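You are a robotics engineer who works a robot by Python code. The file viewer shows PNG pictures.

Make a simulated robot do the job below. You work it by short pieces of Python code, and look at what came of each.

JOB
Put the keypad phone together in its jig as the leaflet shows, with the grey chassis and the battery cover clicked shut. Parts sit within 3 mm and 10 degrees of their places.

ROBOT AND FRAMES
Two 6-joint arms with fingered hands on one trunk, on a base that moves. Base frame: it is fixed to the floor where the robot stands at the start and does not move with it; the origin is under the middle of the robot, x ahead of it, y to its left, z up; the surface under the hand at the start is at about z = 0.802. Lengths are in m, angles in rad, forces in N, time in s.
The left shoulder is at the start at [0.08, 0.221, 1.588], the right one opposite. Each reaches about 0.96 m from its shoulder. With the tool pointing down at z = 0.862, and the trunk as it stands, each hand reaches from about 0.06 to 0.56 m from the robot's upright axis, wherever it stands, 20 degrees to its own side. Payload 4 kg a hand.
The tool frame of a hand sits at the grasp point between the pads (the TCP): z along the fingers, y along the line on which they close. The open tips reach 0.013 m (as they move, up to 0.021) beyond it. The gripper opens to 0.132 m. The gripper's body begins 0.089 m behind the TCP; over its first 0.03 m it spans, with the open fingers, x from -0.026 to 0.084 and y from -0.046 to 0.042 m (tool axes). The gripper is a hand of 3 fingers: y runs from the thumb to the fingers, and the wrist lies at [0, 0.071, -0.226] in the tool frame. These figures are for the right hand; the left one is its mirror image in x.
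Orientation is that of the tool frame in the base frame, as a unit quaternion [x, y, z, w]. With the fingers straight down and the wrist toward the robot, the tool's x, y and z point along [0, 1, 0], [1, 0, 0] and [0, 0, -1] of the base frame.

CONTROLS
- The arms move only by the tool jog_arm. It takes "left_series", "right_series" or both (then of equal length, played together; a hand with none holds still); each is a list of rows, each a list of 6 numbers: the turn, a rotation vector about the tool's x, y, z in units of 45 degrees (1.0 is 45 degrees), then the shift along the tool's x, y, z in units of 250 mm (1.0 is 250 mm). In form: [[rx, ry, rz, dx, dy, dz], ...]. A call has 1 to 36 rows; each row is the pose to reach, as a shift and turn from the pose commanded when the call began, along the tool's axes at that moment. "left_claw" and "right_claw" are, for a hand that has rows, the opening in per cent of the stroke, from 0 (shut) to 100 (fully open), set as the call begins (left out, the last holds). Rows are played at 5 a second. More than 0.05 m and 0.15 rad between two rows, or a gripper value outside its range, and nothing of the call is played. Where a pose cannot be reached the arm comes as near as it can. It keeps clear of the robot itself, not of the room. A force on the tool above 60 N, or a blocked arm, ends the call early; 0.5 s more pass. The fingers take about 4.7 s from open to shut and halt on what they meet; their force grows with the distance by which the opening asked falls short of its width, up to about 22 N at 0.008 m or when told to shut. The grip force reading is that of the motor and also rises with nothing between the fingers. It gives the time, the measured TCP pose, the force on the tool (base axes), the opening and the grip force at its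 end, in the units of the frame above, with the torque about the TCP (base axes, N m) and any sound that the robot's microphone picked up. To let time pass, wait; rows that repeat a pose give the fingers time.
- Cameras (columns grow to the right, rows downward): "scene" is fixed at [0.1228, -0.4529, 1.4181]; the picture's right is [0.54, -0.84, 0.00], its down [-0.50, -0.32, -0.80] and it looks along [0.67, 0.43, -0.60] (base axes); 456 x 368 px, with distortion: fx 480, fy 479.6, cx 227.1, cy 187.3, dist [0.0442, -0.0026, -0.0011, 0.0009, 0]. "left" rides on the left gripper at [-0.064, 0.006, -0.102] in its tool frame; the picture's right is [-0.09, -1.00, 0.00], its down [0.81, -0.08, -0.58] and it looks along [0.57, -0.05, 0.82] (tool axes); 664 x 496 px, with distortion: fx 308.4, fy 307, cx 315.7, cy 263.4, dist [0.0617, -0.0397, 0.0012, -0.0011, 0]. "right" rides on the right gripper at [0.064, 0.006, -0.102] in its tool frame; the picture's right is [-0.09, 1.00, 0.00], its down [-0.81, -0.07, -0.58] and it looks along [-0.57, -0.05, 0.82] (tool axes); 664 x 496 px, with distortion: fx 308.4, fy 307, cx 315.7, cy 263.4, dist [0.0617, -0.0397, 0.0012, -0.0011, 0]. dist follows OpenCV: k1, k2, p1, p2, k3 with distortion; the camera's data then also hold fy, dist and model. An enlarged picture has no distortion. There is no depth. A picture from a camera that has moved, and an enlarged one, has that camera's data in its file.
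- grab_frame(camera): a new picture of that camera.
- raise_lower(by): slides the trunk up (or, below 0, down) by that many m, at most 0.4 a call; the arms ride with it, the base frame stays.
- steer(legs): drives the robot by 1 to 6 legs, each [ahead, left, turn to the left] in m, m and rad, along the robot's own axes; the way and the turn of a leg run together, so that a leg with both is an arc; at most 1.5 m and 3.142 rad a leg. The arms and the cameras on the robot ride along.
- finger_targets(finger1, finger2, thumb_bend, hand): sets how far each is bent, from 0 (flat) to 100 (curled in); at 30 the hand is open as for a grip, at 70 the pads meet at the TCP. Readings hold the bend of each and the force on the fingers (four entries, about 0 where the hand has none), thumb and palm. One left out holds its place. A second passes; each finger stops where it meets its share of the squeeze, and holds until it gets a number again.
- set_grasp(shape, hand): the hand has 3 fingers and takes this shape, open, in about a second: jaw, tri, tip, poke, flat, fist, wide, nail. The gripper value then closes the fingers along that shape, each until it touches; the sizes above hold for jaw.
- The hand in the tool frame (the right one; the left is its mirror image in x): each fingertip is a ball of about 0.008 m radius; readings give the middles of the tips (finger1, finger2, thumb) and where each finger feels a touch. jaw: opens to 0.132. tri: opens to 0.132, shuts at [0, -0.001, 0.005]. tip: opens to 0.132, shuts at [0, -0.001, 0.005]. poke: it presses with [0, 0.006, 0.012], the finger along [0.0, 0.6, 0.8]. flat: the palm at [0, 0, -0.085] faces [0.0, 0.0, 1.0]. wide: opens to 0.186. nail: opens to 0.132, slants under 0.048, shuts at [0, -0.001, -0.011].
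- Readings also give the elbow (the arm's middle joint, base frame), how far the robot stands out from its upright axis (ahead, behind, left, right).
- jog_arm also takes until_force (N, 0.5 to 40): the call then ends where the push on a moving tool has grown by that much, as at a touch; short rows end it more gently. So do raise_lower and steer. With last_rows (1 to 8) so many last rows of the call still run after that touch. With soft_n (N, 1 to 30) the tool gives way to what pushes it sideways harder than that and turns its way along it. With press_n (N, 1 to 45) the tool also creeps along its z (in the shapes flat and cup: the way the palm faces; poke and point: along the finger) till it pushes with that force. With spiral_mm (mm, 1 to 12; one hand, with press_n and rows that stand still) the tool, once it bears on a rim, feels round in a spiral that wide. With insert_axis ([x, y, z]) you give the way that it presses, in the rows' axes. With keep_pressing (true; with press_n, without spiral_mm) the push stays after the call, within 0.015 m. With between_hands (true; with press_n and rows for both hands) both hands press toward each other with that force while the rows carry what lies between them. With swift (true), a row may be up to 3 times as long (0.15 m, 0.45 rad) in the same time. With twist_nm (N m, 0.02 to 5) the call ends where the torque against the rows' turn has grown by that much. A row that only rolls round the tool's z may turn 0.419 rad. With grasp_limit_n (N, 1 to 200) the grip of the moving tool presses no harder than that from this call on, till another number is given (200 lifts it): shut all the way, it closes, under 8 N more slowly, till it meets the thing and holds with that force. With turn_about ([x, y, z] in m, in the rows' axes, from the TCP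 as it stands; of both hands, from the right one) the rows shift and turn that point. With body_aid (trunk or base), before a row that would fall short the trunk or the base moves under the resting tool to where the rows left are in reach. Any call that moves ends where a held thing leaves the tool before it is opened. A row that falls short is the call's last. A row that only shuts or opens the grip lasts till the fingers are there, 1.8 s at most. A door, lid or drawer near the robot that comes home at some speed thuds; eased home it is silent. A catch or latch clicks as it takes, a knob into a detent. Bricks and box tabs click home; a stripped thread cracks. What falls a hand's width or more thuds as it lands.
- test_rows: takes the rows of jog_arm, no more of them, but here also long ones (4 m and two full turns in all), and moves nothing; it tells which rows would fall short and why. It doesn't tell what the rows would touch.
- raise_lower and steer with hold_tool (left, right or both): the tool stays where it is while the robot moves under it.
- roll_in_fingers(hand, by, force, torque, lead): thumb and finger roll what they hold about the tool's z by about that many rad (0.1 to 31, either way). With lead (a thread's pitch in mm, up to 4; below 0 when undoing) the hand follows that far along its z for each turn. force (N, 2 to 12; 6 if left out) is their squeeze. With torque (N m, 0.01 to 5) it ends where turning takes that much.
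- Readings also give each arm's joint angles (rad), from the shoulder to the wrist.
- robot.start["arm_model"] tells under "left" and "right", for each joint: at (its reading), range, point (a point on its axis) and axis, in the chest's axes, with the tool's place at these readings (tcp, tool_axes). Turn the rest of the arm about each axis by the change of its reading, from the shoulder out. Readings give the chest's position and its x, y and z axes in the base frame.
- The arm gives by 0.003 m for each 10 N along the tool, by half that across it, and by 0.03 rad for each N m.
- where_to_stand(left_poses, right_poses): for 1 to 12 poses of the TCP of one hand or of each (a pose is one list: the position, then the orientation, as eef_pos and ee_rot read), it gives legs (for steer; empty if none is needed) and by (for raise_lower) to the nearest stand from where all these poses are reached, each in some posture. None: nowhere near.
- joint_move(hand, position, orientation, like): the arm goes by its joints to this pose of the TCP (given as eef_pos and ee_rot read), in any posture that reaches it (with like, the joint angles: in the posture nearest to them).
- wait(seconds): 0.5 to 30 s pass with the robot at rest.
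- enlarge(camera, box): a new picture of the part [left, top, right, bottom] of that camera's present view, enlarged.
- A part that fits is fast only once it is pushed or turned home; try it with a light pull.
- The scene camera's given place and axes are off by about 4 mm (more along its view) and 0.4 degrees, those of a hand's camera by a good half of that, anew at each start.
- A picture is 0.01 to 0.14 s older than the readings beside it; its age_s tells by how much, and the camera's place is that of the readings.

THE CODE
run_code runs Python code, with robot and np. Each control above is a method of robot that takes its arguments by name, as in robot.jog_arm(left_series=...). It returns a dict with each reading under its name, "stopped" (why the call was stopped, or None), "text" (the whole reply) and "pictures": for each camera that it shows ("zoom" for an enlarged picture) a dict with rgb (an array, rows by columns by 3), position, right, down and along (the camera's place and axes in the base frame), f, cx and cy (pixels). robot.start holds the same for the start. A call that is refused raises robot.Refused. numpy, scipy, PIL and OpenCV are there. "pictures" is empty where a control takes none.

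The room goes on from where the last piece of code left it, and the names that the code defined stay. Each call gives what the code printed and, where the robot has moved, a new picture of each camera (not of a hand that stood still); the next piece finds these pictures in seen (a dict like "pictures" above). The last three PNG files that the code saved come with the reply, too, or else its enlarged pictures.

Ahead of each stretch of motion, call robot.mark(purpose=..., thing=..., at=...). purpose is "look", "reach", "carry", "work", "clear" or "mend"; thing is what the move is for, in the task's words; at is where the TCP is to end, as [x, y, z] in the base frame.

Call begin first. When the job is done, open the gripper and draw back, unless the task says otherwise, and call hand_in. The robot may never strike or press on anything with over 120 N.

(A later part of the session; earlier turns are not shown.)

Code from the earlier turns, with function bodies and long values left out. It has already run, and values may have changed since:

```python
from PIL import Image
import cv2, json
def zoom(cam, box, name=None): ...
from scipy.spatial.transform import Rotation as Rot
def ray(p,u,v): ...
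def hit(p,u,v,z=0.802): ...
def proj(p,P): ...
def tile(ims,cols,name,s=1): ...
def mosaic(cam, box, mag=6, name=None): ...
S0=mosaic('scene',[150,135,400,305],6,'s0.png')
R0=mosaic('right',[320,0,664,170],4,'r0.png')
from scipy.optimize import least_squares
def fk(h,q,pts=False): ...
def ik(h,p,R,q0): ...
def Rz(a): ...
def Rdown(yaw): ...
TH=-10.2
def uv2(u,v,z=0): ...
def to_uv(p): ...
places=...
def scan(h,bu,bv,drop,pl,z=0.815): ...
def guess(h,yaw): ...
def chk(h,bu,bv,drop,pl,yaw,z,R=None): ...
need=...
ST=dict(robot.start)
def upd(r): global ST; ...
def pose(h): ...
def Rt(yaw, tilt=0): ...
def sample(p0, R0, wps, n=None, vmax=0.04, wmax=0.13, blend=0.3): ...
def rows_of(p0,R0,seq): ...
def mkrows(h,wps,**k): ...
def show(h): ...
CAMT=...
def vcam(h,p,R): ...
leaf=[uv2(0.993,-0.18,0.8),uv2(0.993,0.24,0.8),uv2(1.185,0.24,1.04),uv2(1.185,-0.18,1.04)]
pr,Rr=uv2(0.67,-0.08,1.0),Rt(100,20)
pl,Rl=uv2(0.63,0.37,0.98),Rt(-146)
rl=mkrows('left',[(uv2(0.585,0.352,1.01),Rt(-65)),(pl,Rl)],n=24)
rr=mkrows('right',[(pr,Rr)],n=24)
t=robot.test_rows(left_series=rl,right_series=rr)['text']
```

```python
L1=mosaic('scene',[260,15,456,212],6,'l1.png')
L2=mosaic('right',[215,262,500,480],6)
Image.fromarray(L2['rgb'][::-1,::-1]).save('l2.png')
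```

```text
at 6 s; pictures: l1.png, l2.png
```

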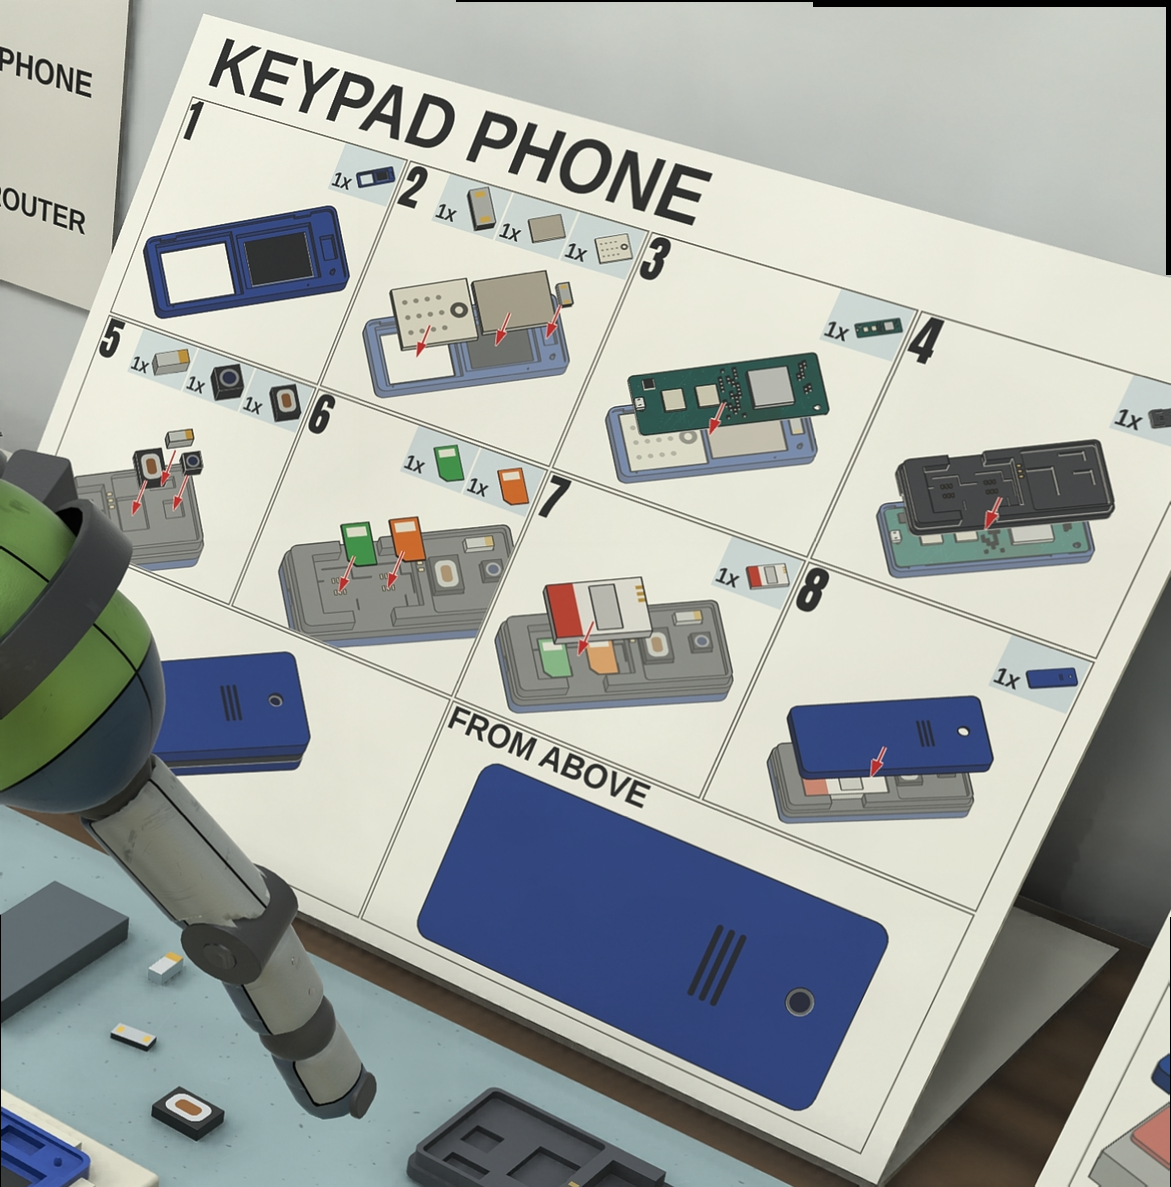

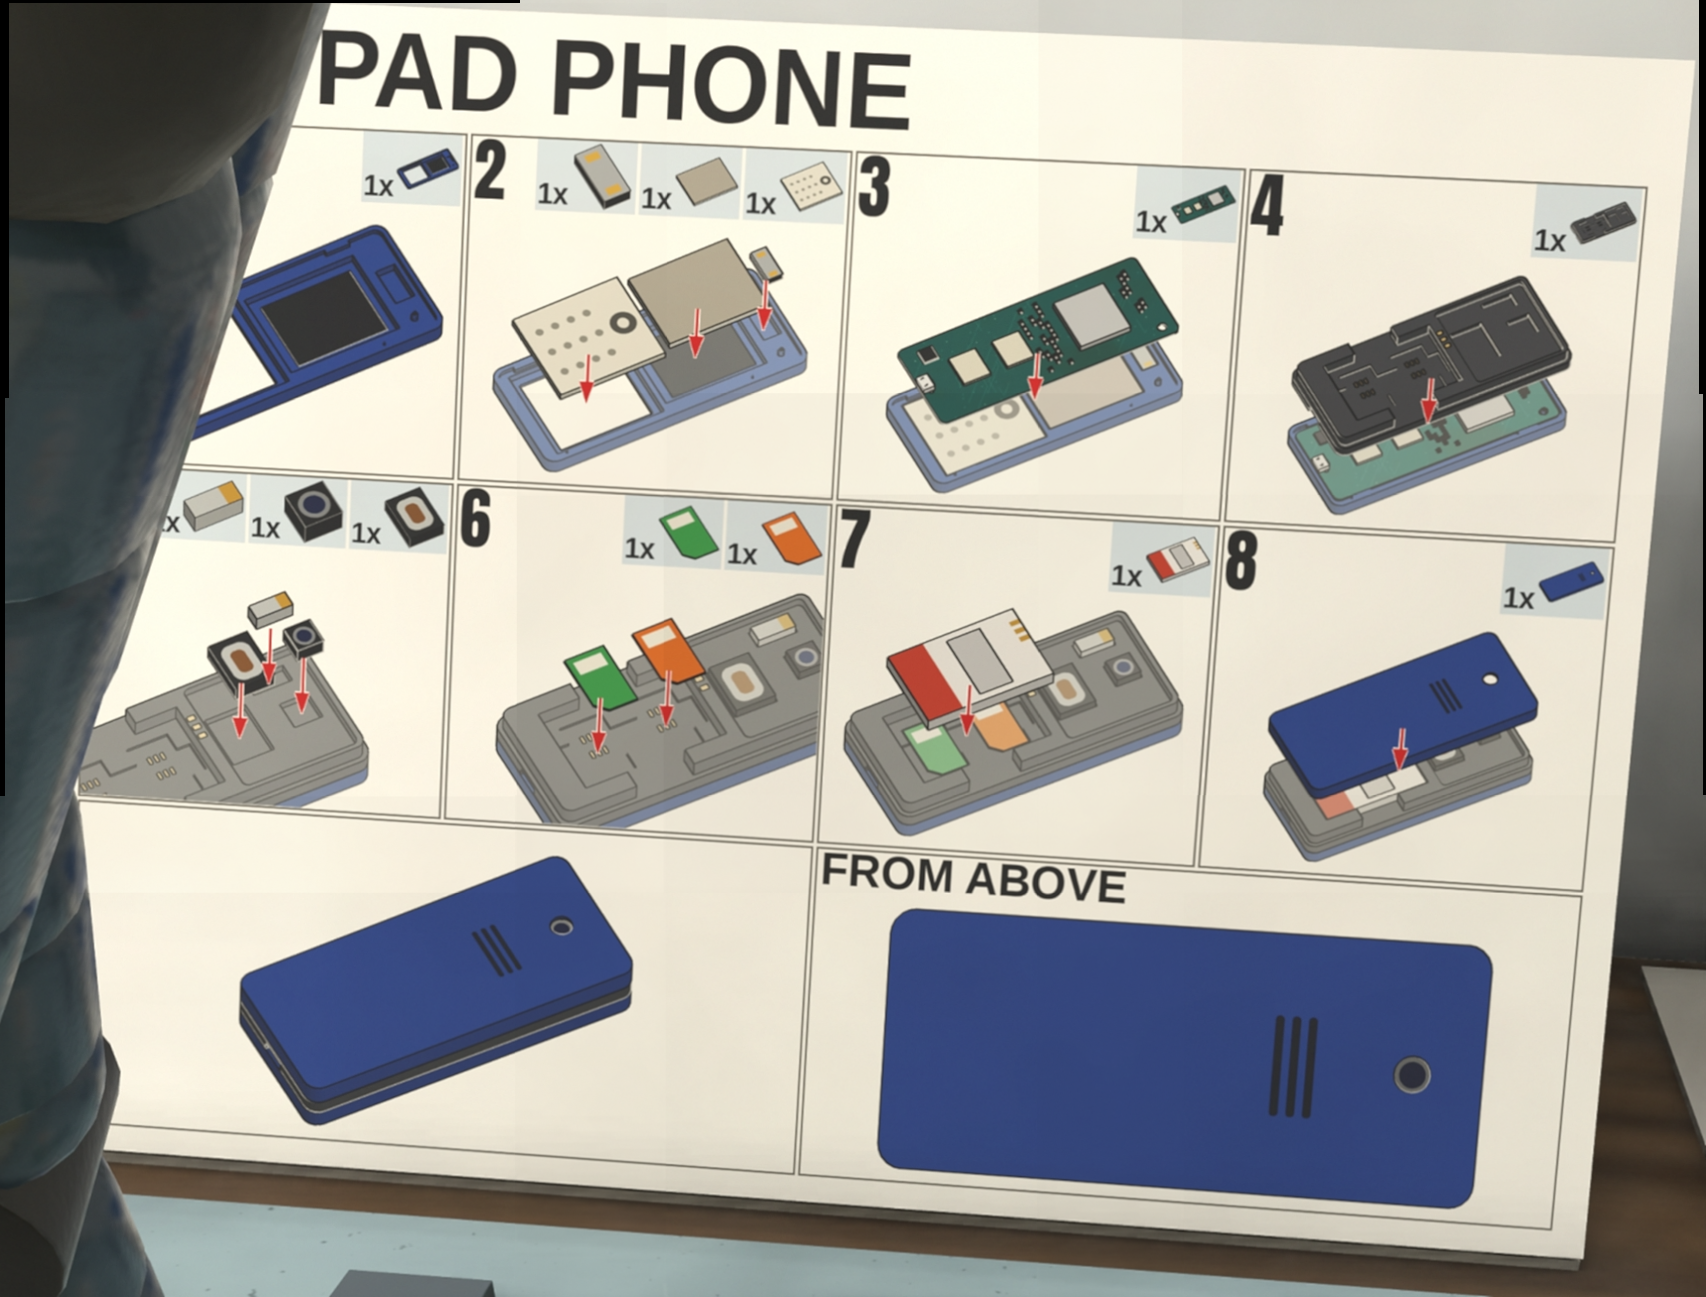

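```python
S1=mosaic('scene',[150,135,400,305],6,'s1.png')
R1=mosaic('right',[185,35,664,275],6)
Lf1=mosaic('left',[150,270,420,480],6)
for M,h in ((R1,'right'),(Lf1,'left')): M['tcp']=pose(h)
def flip(M):
    F=dict(M);h,w=M['rgb'].shape[:2]
    F['rgb']=np.ascontiguousarray(M['rgb'][::-1,::-1]);F['right']=-np.array(M['right']);F['down']=-np.array(M['down']);F['cx']=w-1-M['cx'];F['cy']=h-1-M['cy'];return F
def crop(M,l,t,r,b,s=1):
    F=dict(M);l=max(0,int(l));t=max(0,int(t));im=M['rgb'][t:int(b),l:int(r)]
    if s!=1: im=cv2.resize(im,None,fx=s,fy=s,interpolation=cv2.INTER_CUBIC if s>1 else cv2.INTER_AREA)
    F['rgb']=np.ascontiguousarray(im);F['f']=M['f']*s;F['cx']=(M['cx']-l+.5)*s-.5;F['cy']=(M['cy']-t+.5)*s-.5;return F
def save(M,name,g=1.0):
    im=M['rgb'] if isinstance(M,dict) else M
    if g!=1: im=(255*(im/255.)**g).astype(np.uint8)
    Image.fromarray(im).save(name)
R1=flip(R1);Lf1=flip(Lf1);print(R1['rgb'].shape,Lf1['rgb'].shape)
save(crop(R1,0,0,9999,9999,0.6),'r1.png');save(Lf1,'lf1.png')
```

```text
(1517, 2964, 3) (1254, 1622, 3)
at 6 s; pictures: s1.png, r1.png, lf1.png
```

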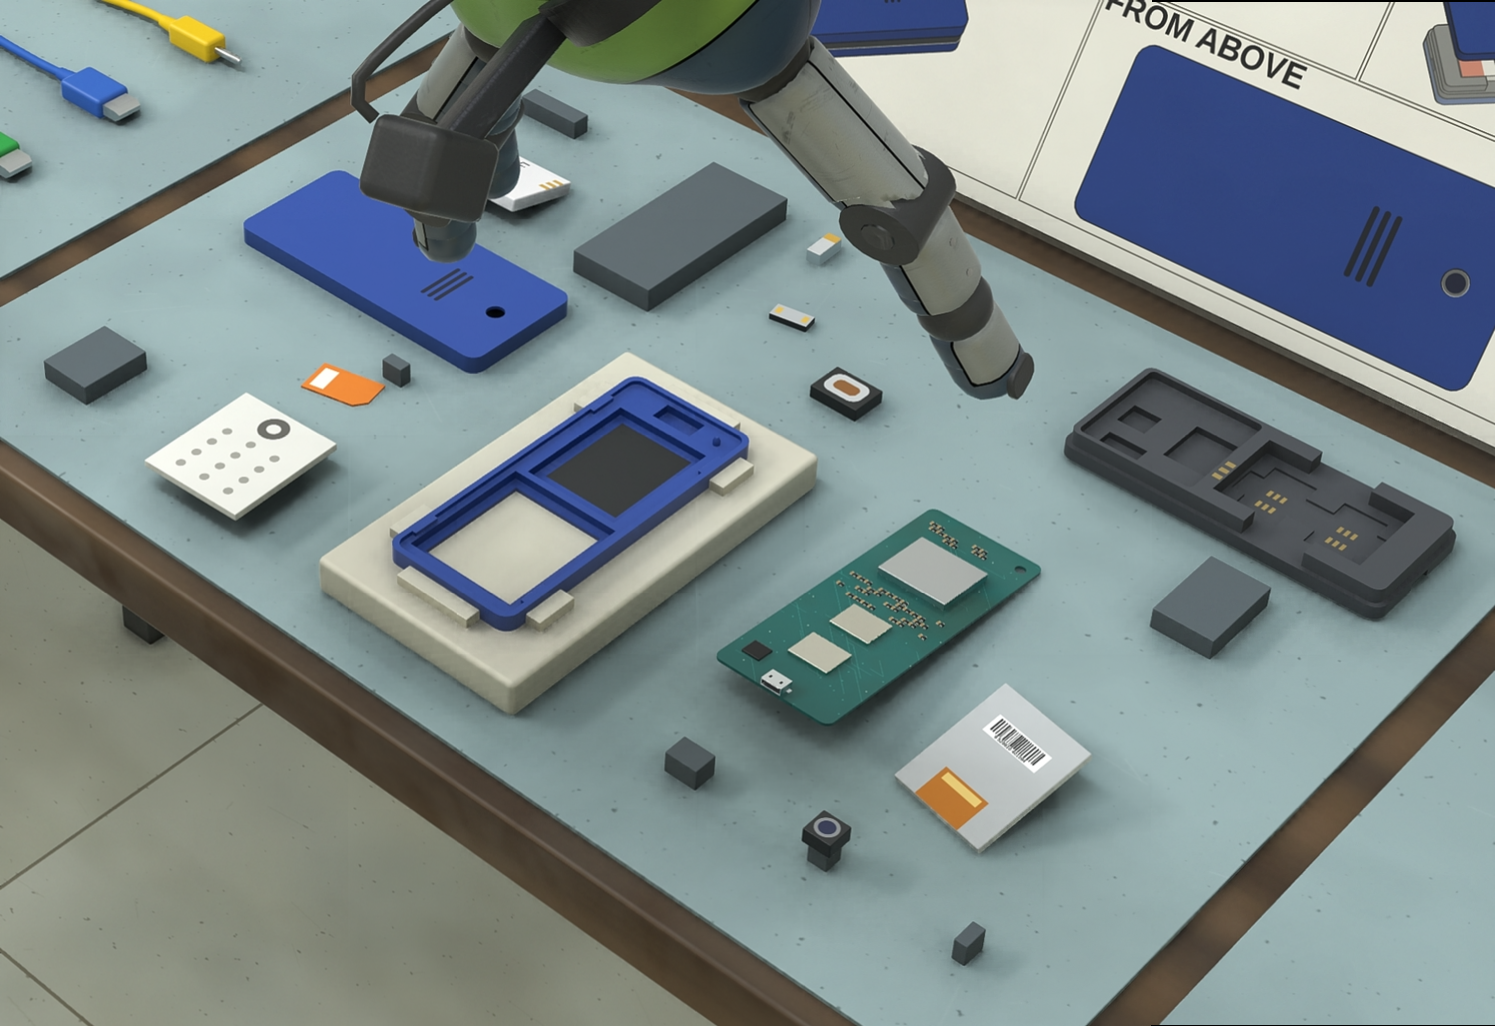

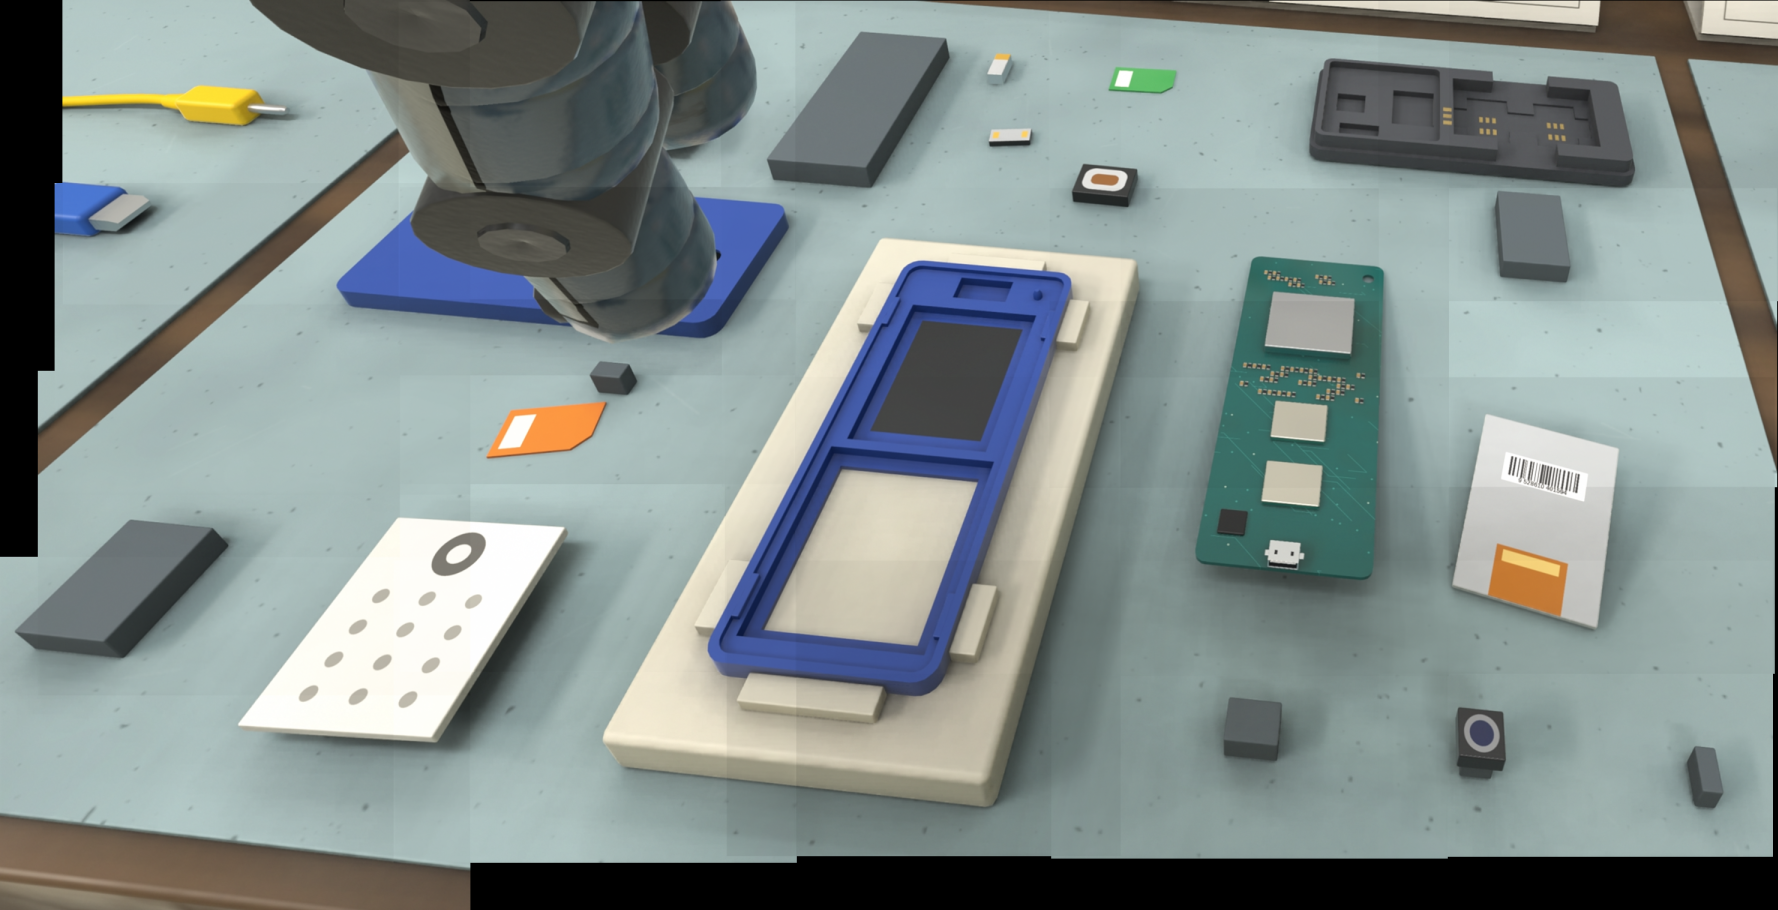

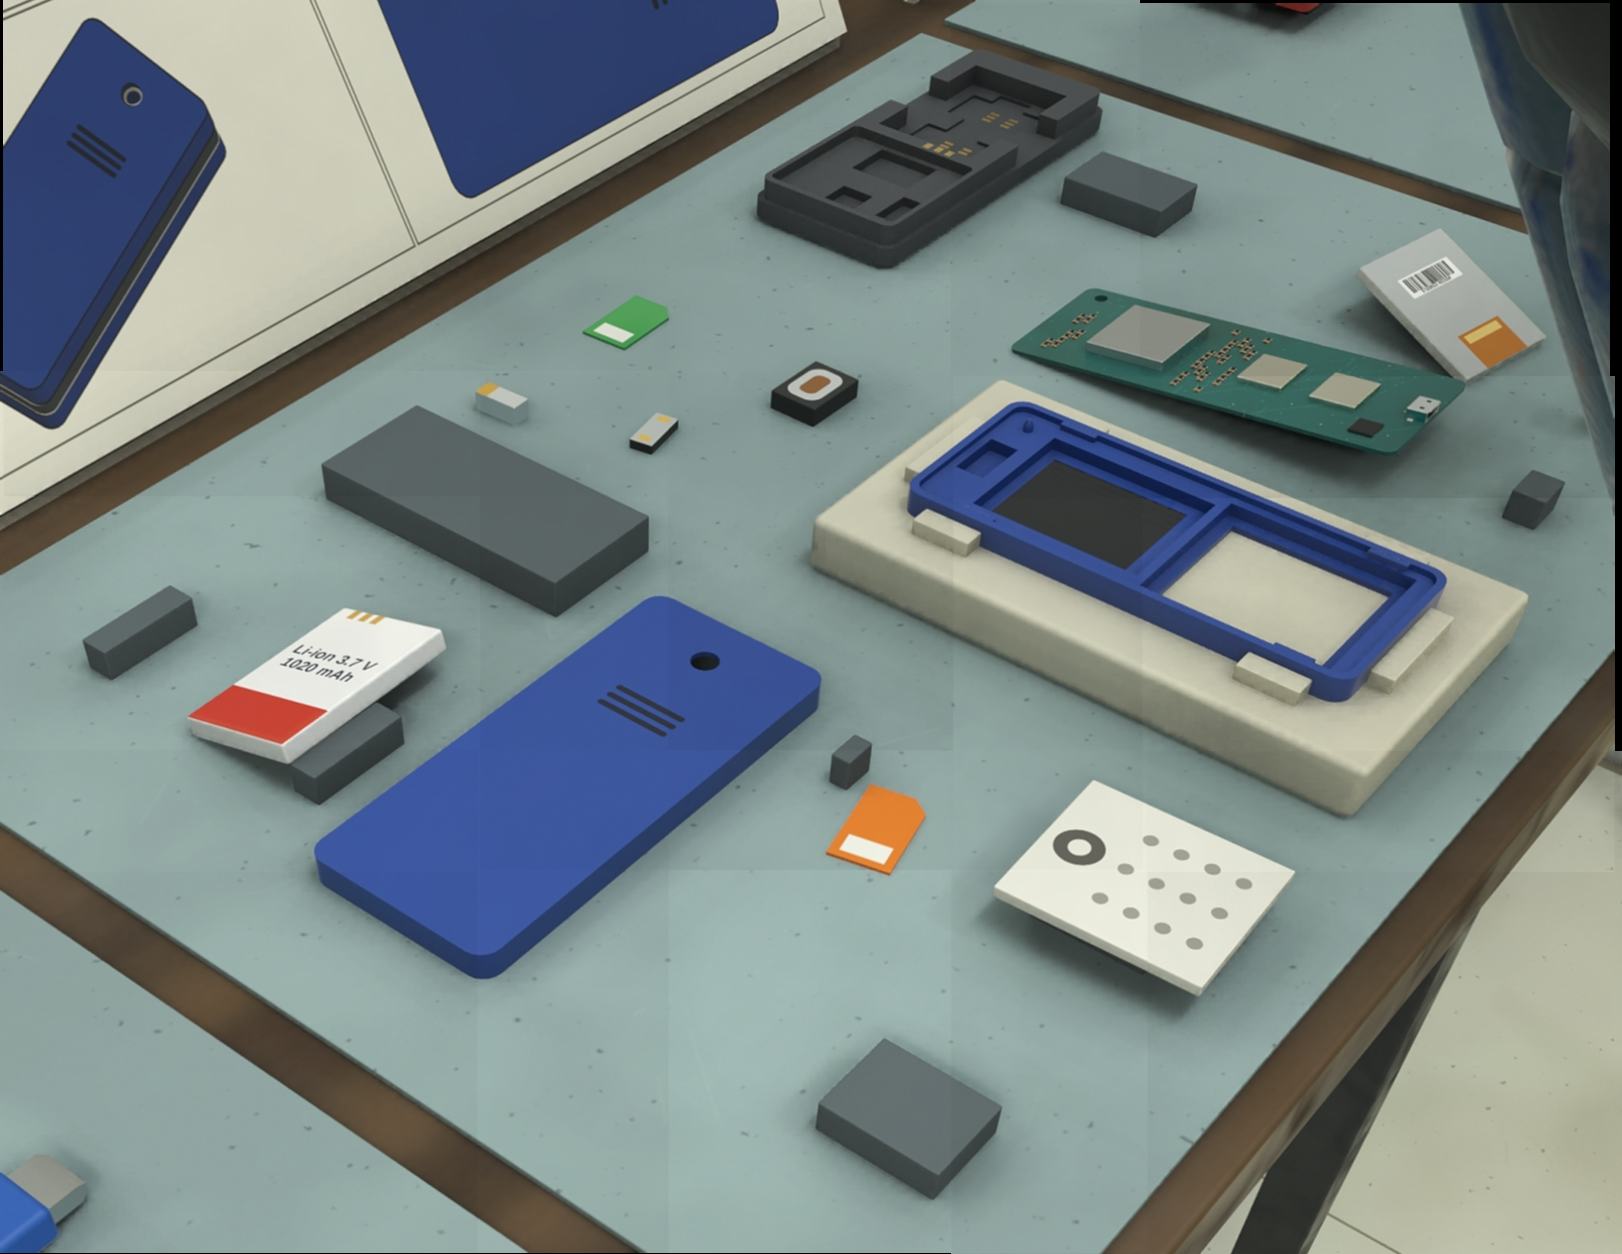

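```python
R1s=crop(R1,0,0,9999,9999,0.6)
obs={
'k_bl':((146,461),(239,724),(1201,988)),'k_br':((235,515),(435,739),(1294,872)),'k_tr':((336,445),(565,528),(1094,780)),'k_tl':((246,394),(399,518),(994,886)),
'ring':((273,429),(458,554),(1079,847)),
'd_bl':((895,775),(1453,586),None),'d_br':((980,848),(1597,626),(1545,336)),'d_tr':((1090,753),(1618,449),(1440,229)),'d_tl':((1005,683),(1486,415),(1358,270)),
'pcbhole':((1020,569),(1368,279),(1101,298)),'spk':((846,386),(1104,179),(815,383)),
'earL':((779,311),(996,135),(645,438)),'earR':((805,319),(1025,134),(663,420)),
'simO_bl':((302,385),(487,457),(890,873)),'simO_tl':((324,364),(511,410),(827,852)),'simO_tr':((384,385),(606,403),(871,785)),
'simG_bl':((917,312),(1109,90),(624,347)),'simG_tl':((940,293),(1115,68),(584,331)),'simG_tr':((997,319),(1176,70),(636,296)),
'chip':((757,649),(1232,521),(1366,426)),
'win_tl':((622,422),(921,321),None),'win_tr':((692,461),(1022,329),(1055,460)),'win_br':((620,515),(981,440),(1185,518)),'win_bl':((549,474),(871,430),(1132,569)),
'covhole':((495,312),None,(705,661)),
'b1':((412,146),None,(286,745)),'b2':((513,203),None,(442,630)),'b3':((570,180),None,(345,608)),'b4':((470,131),None,(188,717)),
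'blk1':((573,255),(768,159),(555,583)),'blk2':((648,291),(867,167),(648,517)),'blk3':((787,199),(947,39),(417,405)),'blk4':((714,163),(861,32),(322,464)),
'lens':((826,827),(1481,733),None),
'gold':((1224,471),(1447,116),(939,149)),
'ob1':((44,363),(16,631),(934,1173)),'ob2':((86,386),(105,641),(1001,1107)),'ob3':((146,348),(213,529),(884,1039)),'ob4':((104,327),(129,520),(818,1103)),
'rb1':((1152,608),(1500,261),(1155,216)),'rb2':((1212,641),(1569,266),(1197,186)),'rb3':((1271,590),(1560,196),(1104,152)),'rb4':((1212,558),(1497,192),(1063,182)),
}
def adj(M,x):
    F=dict(M);dR=Rot.from_rotvec(x[3:]).as_matrix()
    F['position']=np.array(M['position'])+x[:3]
    C=np.stack([M['right'],M['down'],M['along']],1);U,_,V=np.linalg.svd(C);C=dR@U@V
    F['right'],F['down'],F['along']=C.T
    return F
def tri(l):
    A=np.zeros((3,3));b=np.zeros(3)
    for M,(u,v) in l:
        o,d=ray(M,u,v);Q=np.eye(3)-np.outer(d,d);A+=Q;b+=Q@o
    return np.linalg.solve(A,b)
cams=[S1,R1s,Lf1];names=list(obs)
X0=np.array([tri([(c,o) for c,o in zip(cams,obs[n]) if o]) for n in names])
sig=np.array([[.004]*3+[.007]*3,[.002]*3+[.004]*3,[.002]*3+[.004]*3])
def f(x):
    cs=[adj(c,x[6*i:6*i+6]) for i,c in enumerate(cams)];X=x[18:].reshape(-1,3);r=[x[:18]/sig.ravel()]
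    for i,c in enumerate(cs):
        idx=[j for j,n in enumerate(names) if obs[n][i]]
        r.append((proj(c,X[idx])-np.array([obs[names[j]][i] for j in idx])).ravel())
    return np.concatenate(r)
s=least_squares(f,np.r_[np.zeros(18),X0.ravel()],loss='soft_l1',x_scale=1e-3)
print(s.x[:18].reshape(3,6),np.std(s.fun[18:]),np.abs(s.fun[18:]).max())
X=dict(zip(names,s.x[18:].reshape(-1,3)))
for n in names: print(n,to_uv(X[n]))
S1a,R1a,Lf1a=adj(S1,s.x[:6]),adj(R1,s.x[6:12]),adj(Lf1,s.x[12:18]);S0a=adj(S0,s.x[:6]);ADJ0=s.x[:18].reshape(3,6).copy()
```

```text
[[ 0.0004 -0.0046 -0.001  -0.0047 -0.0015  0.0001]
 [-0.0009  0.0013 -0.0001 -0.0024 -0.0012  0.0002]
 [ 0.0008 -0.0003  0.0004  0.0013  0.0024 -0.0001]] 0.7741042523460089 4.181427001751217
k_bl [0.6667 0.1431 0.8123]
k_br [0.6681 0.1014 0.8122]
k_tr [0.7156 0.1034 0.8125]
k_tl [0.7142 0.1449 0.8123]
ring [0.7066 0.1241 0.8128]
d_bl [ 0.7278 -0.1157  0.8028]
d_br [ 0.7207 -0.1506  0.8033]
d_tr [ 0.7617 -0.159   0.817 ]
d_tl [ 0.7695 -0.1242  0.8164]
pcbhole [ 0.8293 -0.0908  0.8024]
spk [0.8629 0.004  0.8063]
earL [0.8851 0.0501 0.8032]
earR [0.8872 0.04   0.8031]
simO_bl [0.7393 0.1446 0.8013]
simO_tl [0.7538 0.1479 0.8012]
simO_tr [0.7591 0.1237 0.8013]
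simG_bl [0.9209 0.0155 0.801 ]
simG_tl [0.9354 0.0161 0.8011]
simG_tr [ 0.9363 -0.0084  0.8012]
chip [ 0.7332 -0.0592  0.8133]
win_tl [0.7853 0.0394 0.8163]
win_tr [0.7853 0.0094 0.8163]
win_br [0.748  0.0095 0.8158]
win_bl [0.7465 0.0382 0.8179]
covhole [0.8106 0.1192 0.8075]
b1 [0.8596 0.2073 0.8133]
b2 [0.8602 0.1556 0.8135]
b3 [0.8927 0.1563 0.8056]
b4 [0.8929 0.208  0.8046]
blk1 [0.8552 0.1212 0.8099]
blk2 [0.8551 0.0858 0.8099]
blk3 [0.9346 0.0853 0.81  ]
blk4 [0.9349 0.1208 0.8099]
lens [ 0.6888 -0.1193  0.814 ]
gold [ 0.9054 -0.1175  0.8124]
ob1 [0.6823 0.2129 0.808 ]
ob2 [0.6819 0.1911 0.8081]
ob3 [0.7094 0.191  0.8081]
ob4 [0.7095 0.2128 0.8082]
rb1 [ 0.8377 -0.1337  0.807 ]
rb2 [ 0.8364 -0.1558  0.8082]
rb3 [ 0.8697 -0.1567  0.8082]
rb4 [ 0.8709 -0.1348  0.807 ]
at 6 s; pictures: none, as the robot has not moved
```

```python
robot.mark(purpose='reach',thing='display',at=pose('right')[0].tolist())
r=upd(robot.steer(legs=[[0.302,-0.005,-0.183]],hold_tool='both'));print(r['text']);show('left');show('right')
print(to_uv(ST['chest position']))
```

```text
clock: 12.3
left_eef_pos: [0.6861, 0.2515, 0.9832]
left_ee_rot: [0.836, -0.549, 0.001, -0.001]
left_force: [-0.4, 0.0, 0.6]
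left_ft_torque: [-0.02, -0.02, 0.0]
left_gripper_width: 0.1317
left_finger_force: 0.1
left_shape: jaw
left_bend: [30.0, 30.0, 30.0]
left_finger forces: [0.0, 0.0, 0.0, 0.1, 0.1, 0.0]
left_fingertips: [[-0.0115, 0.0742, 0.0045], [0.0121, 0.0742, 0.0047], [0.0005, -0.0746, 0.0038]]
left_joint angles: [0.319, -0.342, 0.0, 1.988, -0.19, -0.965, -2.843]
left_elbow: [0.2802, 0.1635, 1.2213]
right_eef_pos: [0.6466, -0.1983, 1.0017]
right_ee_rot: [0.003, 0.985, -0.033, 0.172]
right_force: [-0.2, -0.6, 0.5]
right_ft_torque: [0.03, 0.0, -0.03]
right_gripper_width: 0.1321
right_finger_force: 0.0
right_shape: jaw
right_bend: [30.0, 30.0, 30.0]
right_finger forces: [0.0, 0.0, 0.1, 0.1, 0.0, 0.1]
right_fingertips: [[0.0123, 0.0739, 0.0054], [-0.0117, 0.0739, 0.0049], [-0.0001, -0.0745, 0.004]]
right_joint angles: [-0.641, -0.201, 0.0, 1.874, -0.833, -1.745, -1.072]
right_elbow: [0.2669, -0.2746, 1.2125]
trunk travel left (down, up): [-0.84, 0.0]
robot x, y, heading: [0.2561, -0.0242, -0.153]
stands out: [0.46, 0.29, 0.416, 0.321]
chest position: [0.2562, -0.0236, 1.5871]
chest axes: [[0.9877, -0.1561, -0.0007], [0.1561, 0.9877, -0.0003], [0.0007, 0.0002, 1.0]]
cut short: leg 1
left t 12.3 uvz [0.6307 0.369  0.9832] yaw -146.39 zaxis [ 0.0026  0.0011 -1.    ] F [-0.4, 0.0, 0.6] T [-0.02, -0.02, 0.0] w 0.1317 gf 0.1 [0.0, 0.0, 0.0, 0.1, 0.1, 0.0] stopped None
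right t 12.3 uvz [ 0.6715 -0.0807  1.0017] yaw 99.21 zaxis [ 0.3447 -0.005  -0.9387] F [-0.2, -0.6, 0.5] T [0.03, 0.0, -0.03] w 0.1321 gf 0.0 [0.0, 0.0, 0.1, 0.1, 0.0, 0.1] stopped None
[0.2563 0.0221 1.5871]
at 12 s; pictures: scene, left
```

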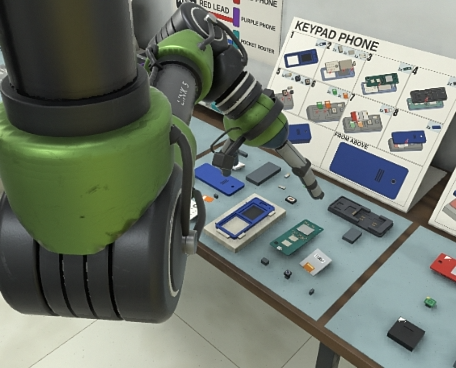

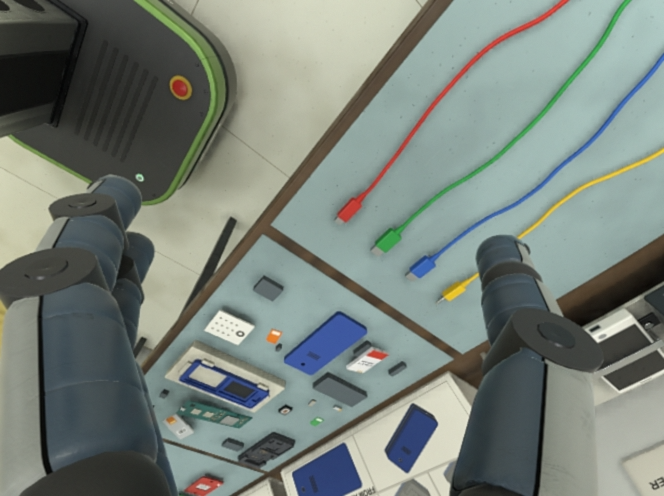

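```python
robot.mark(purpose='reach',thing='display',at=uv2(0.717,-0.081,0.942).tolist())
r=upd(robot.steer(legs=[[0.045,0,0]]));print(r['stopped'],r['robot x, y, heading'],[l for l in r['text'].split('\n') if 'short' in l or 'bump' in l])
r=upd(robot.raise_lower(by=-0.06))
r=upd(robot.set_grasp(shape='nail',hand='right'));print(r['text']);show('left');show('right')
print(to_uv(ST['chest position']))
```

```text
None [0.302, -0.0263, -0.157] []
clock: 16.2
left_eef_pos: [0.7321, 0.2439, 0.923]
left_ee_rot: [0.836, -0.549, 0.001, -0.001]
left_force: [-0.8, 0.1, 0.3]
left_ft_torque: [0.01, 0.02, 0.02]
left_gripper_width: 0.1317
left_finger_force: 0.0
left_shape: jaw
left_bend: [30.0, 30.0, 30.0]
left_finger forces: [0.0, 0.0, 0.0, 0.0, 0.0, 0.0]
left_fingertips: [[-0.0115, 0.0742, 0.0045], [0.0121, 0.0742, 0.0047], [0.0005, -0.0746, 0.0038]]
left_joint angles: [0.321, -0.342, 0.0, 1.986, -0.188, -0.965, -2.843]
left_elbow: [0.3221, 0.1611, 1.1609]
right_eef_pos: [0.6927, -0.2049, 0.9426]
right_ee_rot: [0.003, 0.985, -0.033, 0.172]
right_force: [0.2, -0.4, 0.9]
right_ft_torque: [0.01, -0.02, -0.02]
right_gripper_width: 0.1321
right_finger_force: 0.0
right_shape: nail
right_bend: [30.0, 30.0, 30.0]
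right_finger forces: [0.0, 0.0, 0.0, 0.0, 0.0, 0.0]
right_fingertips: [[0.0123, 0.0739, 0.0054], [-0.0117, 0.0739, 0.0049], [-0.0001, -0.0745, 0.004]]
right_joint angles: [-0.641, -0.201, 0.0, 1.873, -0.831, -1.744, -1.07]
right_elbow: [0.3136, -0.2777, 1.1537]
trunk travel left (down, up): [-0.78, 0.06]
robot x, y, heading: [0.302, -0.0263, -0.157]
stands out: [0.46, 0.29, 0.416, 0.321]
chest position: [0.3018, -0.031, 1.5277]
chest axes: [[0.9877, -0.1562, -0.0009], [0.1562, 0.9877, -0.0003], [0.001, 0.0001, 1.0]]
left t 16.2 uvz [0.6773 0.3697 0.923 ] yaw -146.39 zaxis [ 0.0026  0.0011 -1.    ] F [-0.8, 0.1, 0.3] T [0.01, 0.02, 0.02] w 0.1317 gf 0.0 [0.0, 0.0, 0.0, 0.0, 0.0, 0.0] stopped None
right t 16.2 uvz [ 0.718  -0.079   0.9426] yaw 99.21 zaxis [ 0.3447 -0.005  -0.9387] F [0.2, -0.4, 0.9] T [0.01, -0.02, -0.02] w 0.1321 gf 0.0 [0.0, 0.0, 0.0, 0.0, 0.0, 0.0] stopped None
[0.3025 0.0229 1.5277]
at 16 s; pictures: scene, right, left
```

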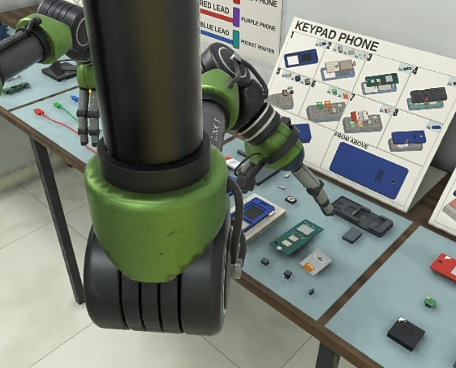

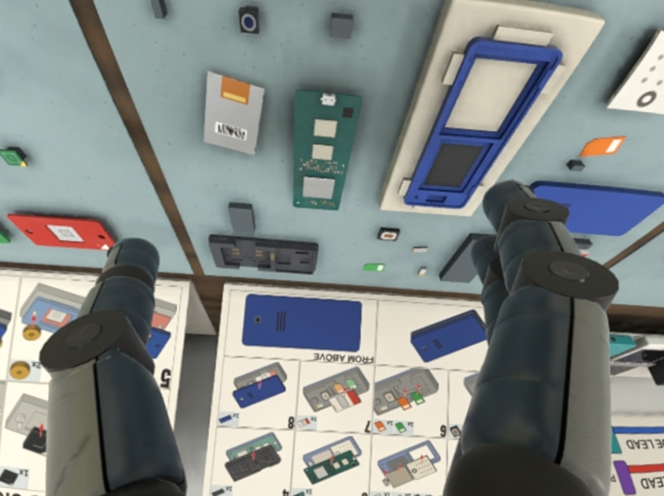

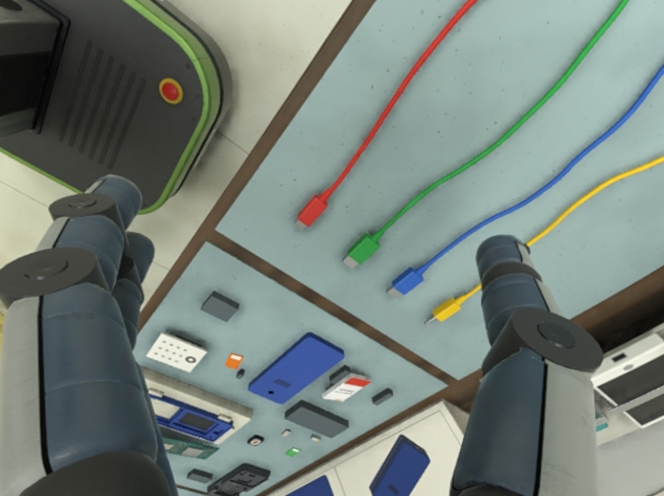

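```python
import time
def shot(h,box=None,mag=6):
    if box is None: box=[0,0,664,496]
    M=mosaic(h,box,mag)
    if h!='scene': M=flip(M);M['tcp']=pose(h);M['hand']=h
    return M
t0=time.time()
R2=shot('right',[120,0,664,295]);Lf2=shot('left',[130,270,430,496]);print(time.time()-t0)
def ortho(M,u0,u1,v0,v1,z,res=0.00015,mask=False):
    # picture with +u up and +v to the left
    us=np.arange(u1,u0,-res);vs=np.arange(v1,v0,-res)
    C=np.stack([M['right'],M['down'],M['along']]);K=np.array([[M['f'],0,M['cx']],[0,M['f'],M['cy']],[0,0,1]])
    H=K@C@np.stack([uv2(0,-res,0),uv2(-res,0,0),uv2(u1,v1,z)-M['position']],1)
    im=cv2.warpPerspective(M['rgb'],H,(len(vs),len(us)),flags=cv2.INTER_CUBIC|cv2.WARP_INVERSE_MAP)
    return im
R2a=adj(R2,ADJ0[1]);Lf2a=adj(Lf2,ADJ0[2])
def hp(im):
    g=cv2.cvtColor(im,cv2.COLOR_RGB2GRAY).astype(np.float32)
    return (cv2.GaussianBlur(g,(0,0),1.2)-cv2.GaussianBlur(g,(0,0),8))/(cv2.GaussianBlur(g,(0,0),8)+5)
ims=[ortho(M,0.64,0.97,-0.2,0.25,0.8003,0.00025) for M in (S1a,R1a,R2a,Lf2a)]
tile([np.repeat(np.clip(128+hp(i)*1500,0,255).astype(np.uint8)[...,None],3,2) for i in ims],2,'o.png',0.5)
```

```text
34.33477735519409
at 16 s; pictures: o.png
```

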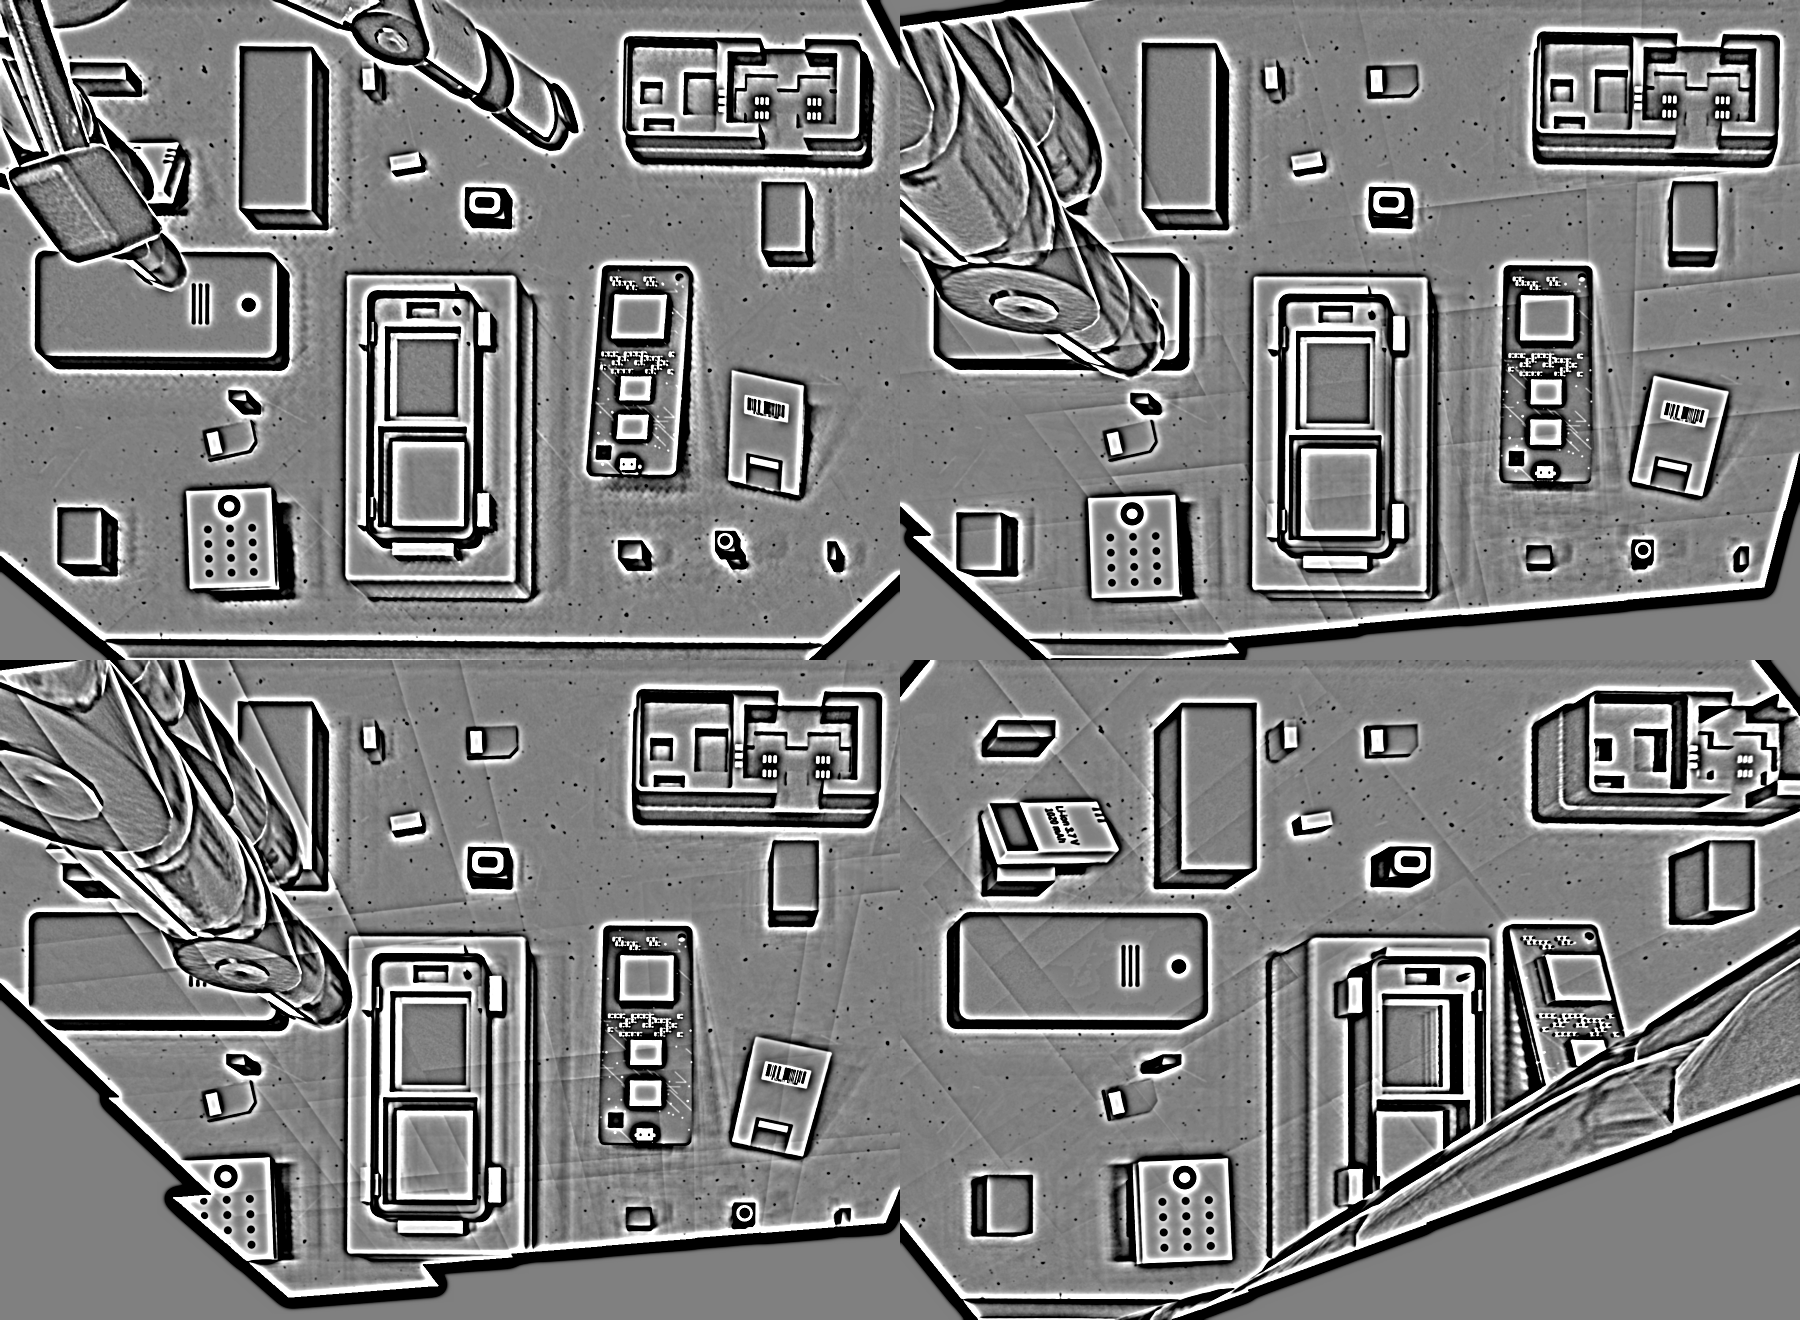

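```python
from scipy.spatial import cKDTree
from scipy import ndimage as ndi
ZM=0.8003
def speckles(M,res=0.00015,box=(0.645,0.975,-0.2,0.26)):
    u0,u1,v0,v1=box
    im=ortho(M,u0,u1,v0,v1,ZM,res).astype(np.float32)
    b=cv2.GaussianBlur(im,(0,0),3)+1
    rg=b[...,0]/b[...,1];bg=b[...,2]/b[...,1]
    mat=(rg>0.78)&(rg<0.95)&(bg>0.92)&(bg<1.1)&(b[...,1]>95)
    g=im.mean(2);G=cv2.GaussianBlur(g,(0,0),8)+1
    gr=np.hypot(*np.gradient(G))/G
    mat&=gr<0.004
    mat=cv2.erode(mat.astype(np.uint8),np.ones((17,17),np.uint8))>0
    d=1-cv2.GaussianBlur(g,(0,0),2.5)/(G-1+1e-3)
    pk=(d==ndi.maximum_filter(d,15))&(d>0.018)&mat
    ys,xs=np.nonzero(pk);out=[]
    for y,x in zip(ys,xs):
        if min(y,x)<3 or y>d.shape[0]-4 or x>d.shape[1]-4: continue
        gx=(d[y,x+1]-d[y,x-1])/2;gy=(d[y+1,x]-d[y-1,x])/2
        H=np.array([[d[y,x+1]-2*d[y,x]+d[y,x-1],(d[y+1,x+1]-d[y+1,x-1]-d[y-1,x+1]+d[y-1,x-1])/4],[0,d[y+1,x]-2*d[y,x]+d[y-1,x]]]);H[1,0]=H[0,1]
        e=np.linalg.eigvalsh(-H)
        if e[0]<0.25*e[1]: continue
        o=-np.linalg.solve(H,[gx,gy])
        out.append(uv2(u1-(y+o[1])*res,v1-(x+o[0])*res,ZM))
    return proj(M,np.array(out)) if out else np.zeros((0,2))
def hits(M,px,z):
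    d=np.outer((px[:,0]-M['cx'])/M['f'],M['right'])+np.outer((px[:,1]-M['cy'])/M['f'],M['down'])+M['along']
    return M['position']+d*((z-M['position'][2])/d[:,2])[:,None]
def register(M,MAP,rad=0.007,verbose=True):
    px=speckles(M);T=cKDTree(MAP[:,:2]);P=hits(M,px,ZM)
    dist=np.linalg.norm(P-M['position'],axis=1);near=np.argsort(dist)[:150]
    D=np.array([MAP[j,:2]-P[i,:2] for i in near for j in T.query_ball_point(P[i,:2],rad)])
    c=np.array([len(l) for l in cKDTree(D).query_ball_point(D,0.0005)])
    x=np.r_[D[c.argmax()],0,0,0,0]
    for r,nn in ((0.001,150),(0.0008,200),(0.001,400),(0.001,9999),(0.0006,9999),(0.0004,9999),(0.0003,9999)):
        P=hits(adj(M,x),px,ZM);d,j=T.query(P[:,:2]);ok=(d<r)&(dist<=np.sort(dist)[min(nn,len(dist)-1)])
        s=least_squares(lambda x:np.r_[(proj(adj(M,x),MAP[j[ok]])-px[ok]).ravel(),x/0.02],x,loss='soft_l1',f_scale=0.7,x_scale=1e-3);x=s.x
    F=adj(M,x);F['sp']=px;F['match']=(np.nonzero(ok)[0],j[ok])
    if verbose: print('reg',len(px),ok.sum(),'rms px %.2f'%np.std(s.fun[:-6]),(x*1000).round(1))
    return F
MAP=hits(R1a,speckles(R1a),ZM);print(len(MAP))
R1a['hand']='right';Lf1a['hand']='left'
R0f=flip(R0);R0f['hand']='right';R0f['tcp']=(np.array(robot.start['right_eef_pos']),Rot.from_quat(robot.start['right_ee_rot']).as_matrix())
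V={}
for n,M in (('R1',R1a),('S1',S1a),('S0',S0a),('Lf1',Lf1a),('R2',R2a),('Lf2',Lf2a),('R0',R0f)):
    F=register(M,MAP);V[n]=F
    P=hits(F,F['sp'],ZM);d,_=cKDTree(MAP[:,:2]).query(P[:,:2]);MAP=np.r_[MAP,P[d>0.001]]
def refine_map(its=8):
    global MAP
    for it in range(its):
        T=cKDTree(MAP[:,:2]);acc=np.zeros((len(MAP),2));w=np.zeros(len(MAP));cnt=np.zeros(len(MAP));ms={}
        for n,F in V.items():
            P=hits(F,F['sp'],ZM);d,j=T.query(P[:,:2]);ok=d<0.0005;ms[n]=(ok,j)
            dd=np.linalg.norm(P-F['position'],axis=1);ww=1/((dd/F['f']*dd/(F['position'][2]-ZM))**2+1e-8)
            np.add.at(acc,j[ok],P[ok,:2]*ww[ok,None]);np.add.at(w,j[ok],ww[ok]);np.add.at(cnt,j[ok],1)
        MAP[w>0,:2]=acc[w>0]/w[w>0,None]
        for n,F in V.items():
            ok,j=ms[n];ok=ok&(cnt[j]>1)
            s=least_squares(lambda x:(proj(adj(F,x),MAP[j[ok]])-F['sp'][ok]).ravel(),np.zeros(6),loss='soft_l1',f_scale=0.5,x_scale=1e-3);V[n]=adj(F,s.x)
            if it==its-1: print(n,ok.sum(),np.std(s.fun).round(2),end='; ')
    return cnt
cnt=refine_map(25);print(len(MAP),(cnt>1).sum())
RAW={'R0':R0f,'R1':R1,'R2':R2,'Lf1':Lf1,'Lf2':Lf2}
def Cm(M):
    U,_,W=np.linalg.svd(np.stack([M['right'],M['down'],M['along']],1));return U@W
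for n,M in RAW.items():
    p,R=M['tcp'];F=V[n]
    print(n,'dpos uv',to_uv(F['position']-M['position'])*1000,'tool',R.T@(F['position']-M['position'])*1000,'drot tool',R.T@Rot.from_matrix(Cm(F)@Cm(M).T).as_rotvec()*1000,'nominal',R.T@(M['position']-p))
```

```text
309
reg 309 309 rms px 0.00 [0. 0. 0. 0. 0. 0.]
reg 307 240 rms px 0.16 [ 0.5 -1.2  1.   0.3  1.   0.9]
reg 317 284 rms px 0.14 [ 0.5 -1.2  1.   0.3  1.   0.9]
reg 312 264 rms px 0.30 [-0.2 -0.2 -1.4 -0.7 -2.7 -0.2]
reg 237 227 rms px 0.29 [-0.3  0.2 -0.7 -0.6 -2.7 -1. ]
reg 281 252 rms px 0.34 [-1.1 -1.8 -1.   0.3 -4.4 -0.3]
reg 92 89 rms px 0.23 [ 4.6  4.   1.5 -2.  -0.6 -0.5]
R1 297 0.11; S1 303 0.1; S0 305 0.1; Lf1 304 0.14; R2 230 0.16; Lf2 266 0.16; R0 89 0.1; 471 410
R0 dpos uv [4.1719 4.2425 1.6988] tool [ 3.4391  4.8644 -1.6733] drot tool [ 0.4629 -0.4196  0.0733] nominal [ 0.0645  0.0058 -0.0996]
R1 dpos uv [-0.8173  0.7705  0.2678] tool [ 0.5286  0.8761 -0.5351] drot tool [ 1.2401 -0.0188 -1.0278] nominal [ 0.0635  0.0065 -0.1005]
R2 dpos uv [-1.237   0.9641 -0.5715] tool [1.172  1.1839 0.1053] drot tool [ 2.1836 -2.9338 -0.1921] nominal [ 0.0638  0.0069 -0.1006]
Lf1 dpos uv [ 1.0175  0.1573 -1.2345] tool [ 0.4465 -0.9286  1.2338] drot tool [-0.2411  0.0169  1.0552] nominal [-0.0631  0.0065 -0.1008]
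Lf2 dpos uv [ 0.3738 -1.6359 -0.7331] tool [1.5689 0.5963 0.7324] drot tool [ 1.7054 -0.3301  1.2718] nominal [-0.0644  0.0049 -0.1009]
at 16 s; pictures: none, as the robot has not moved
```

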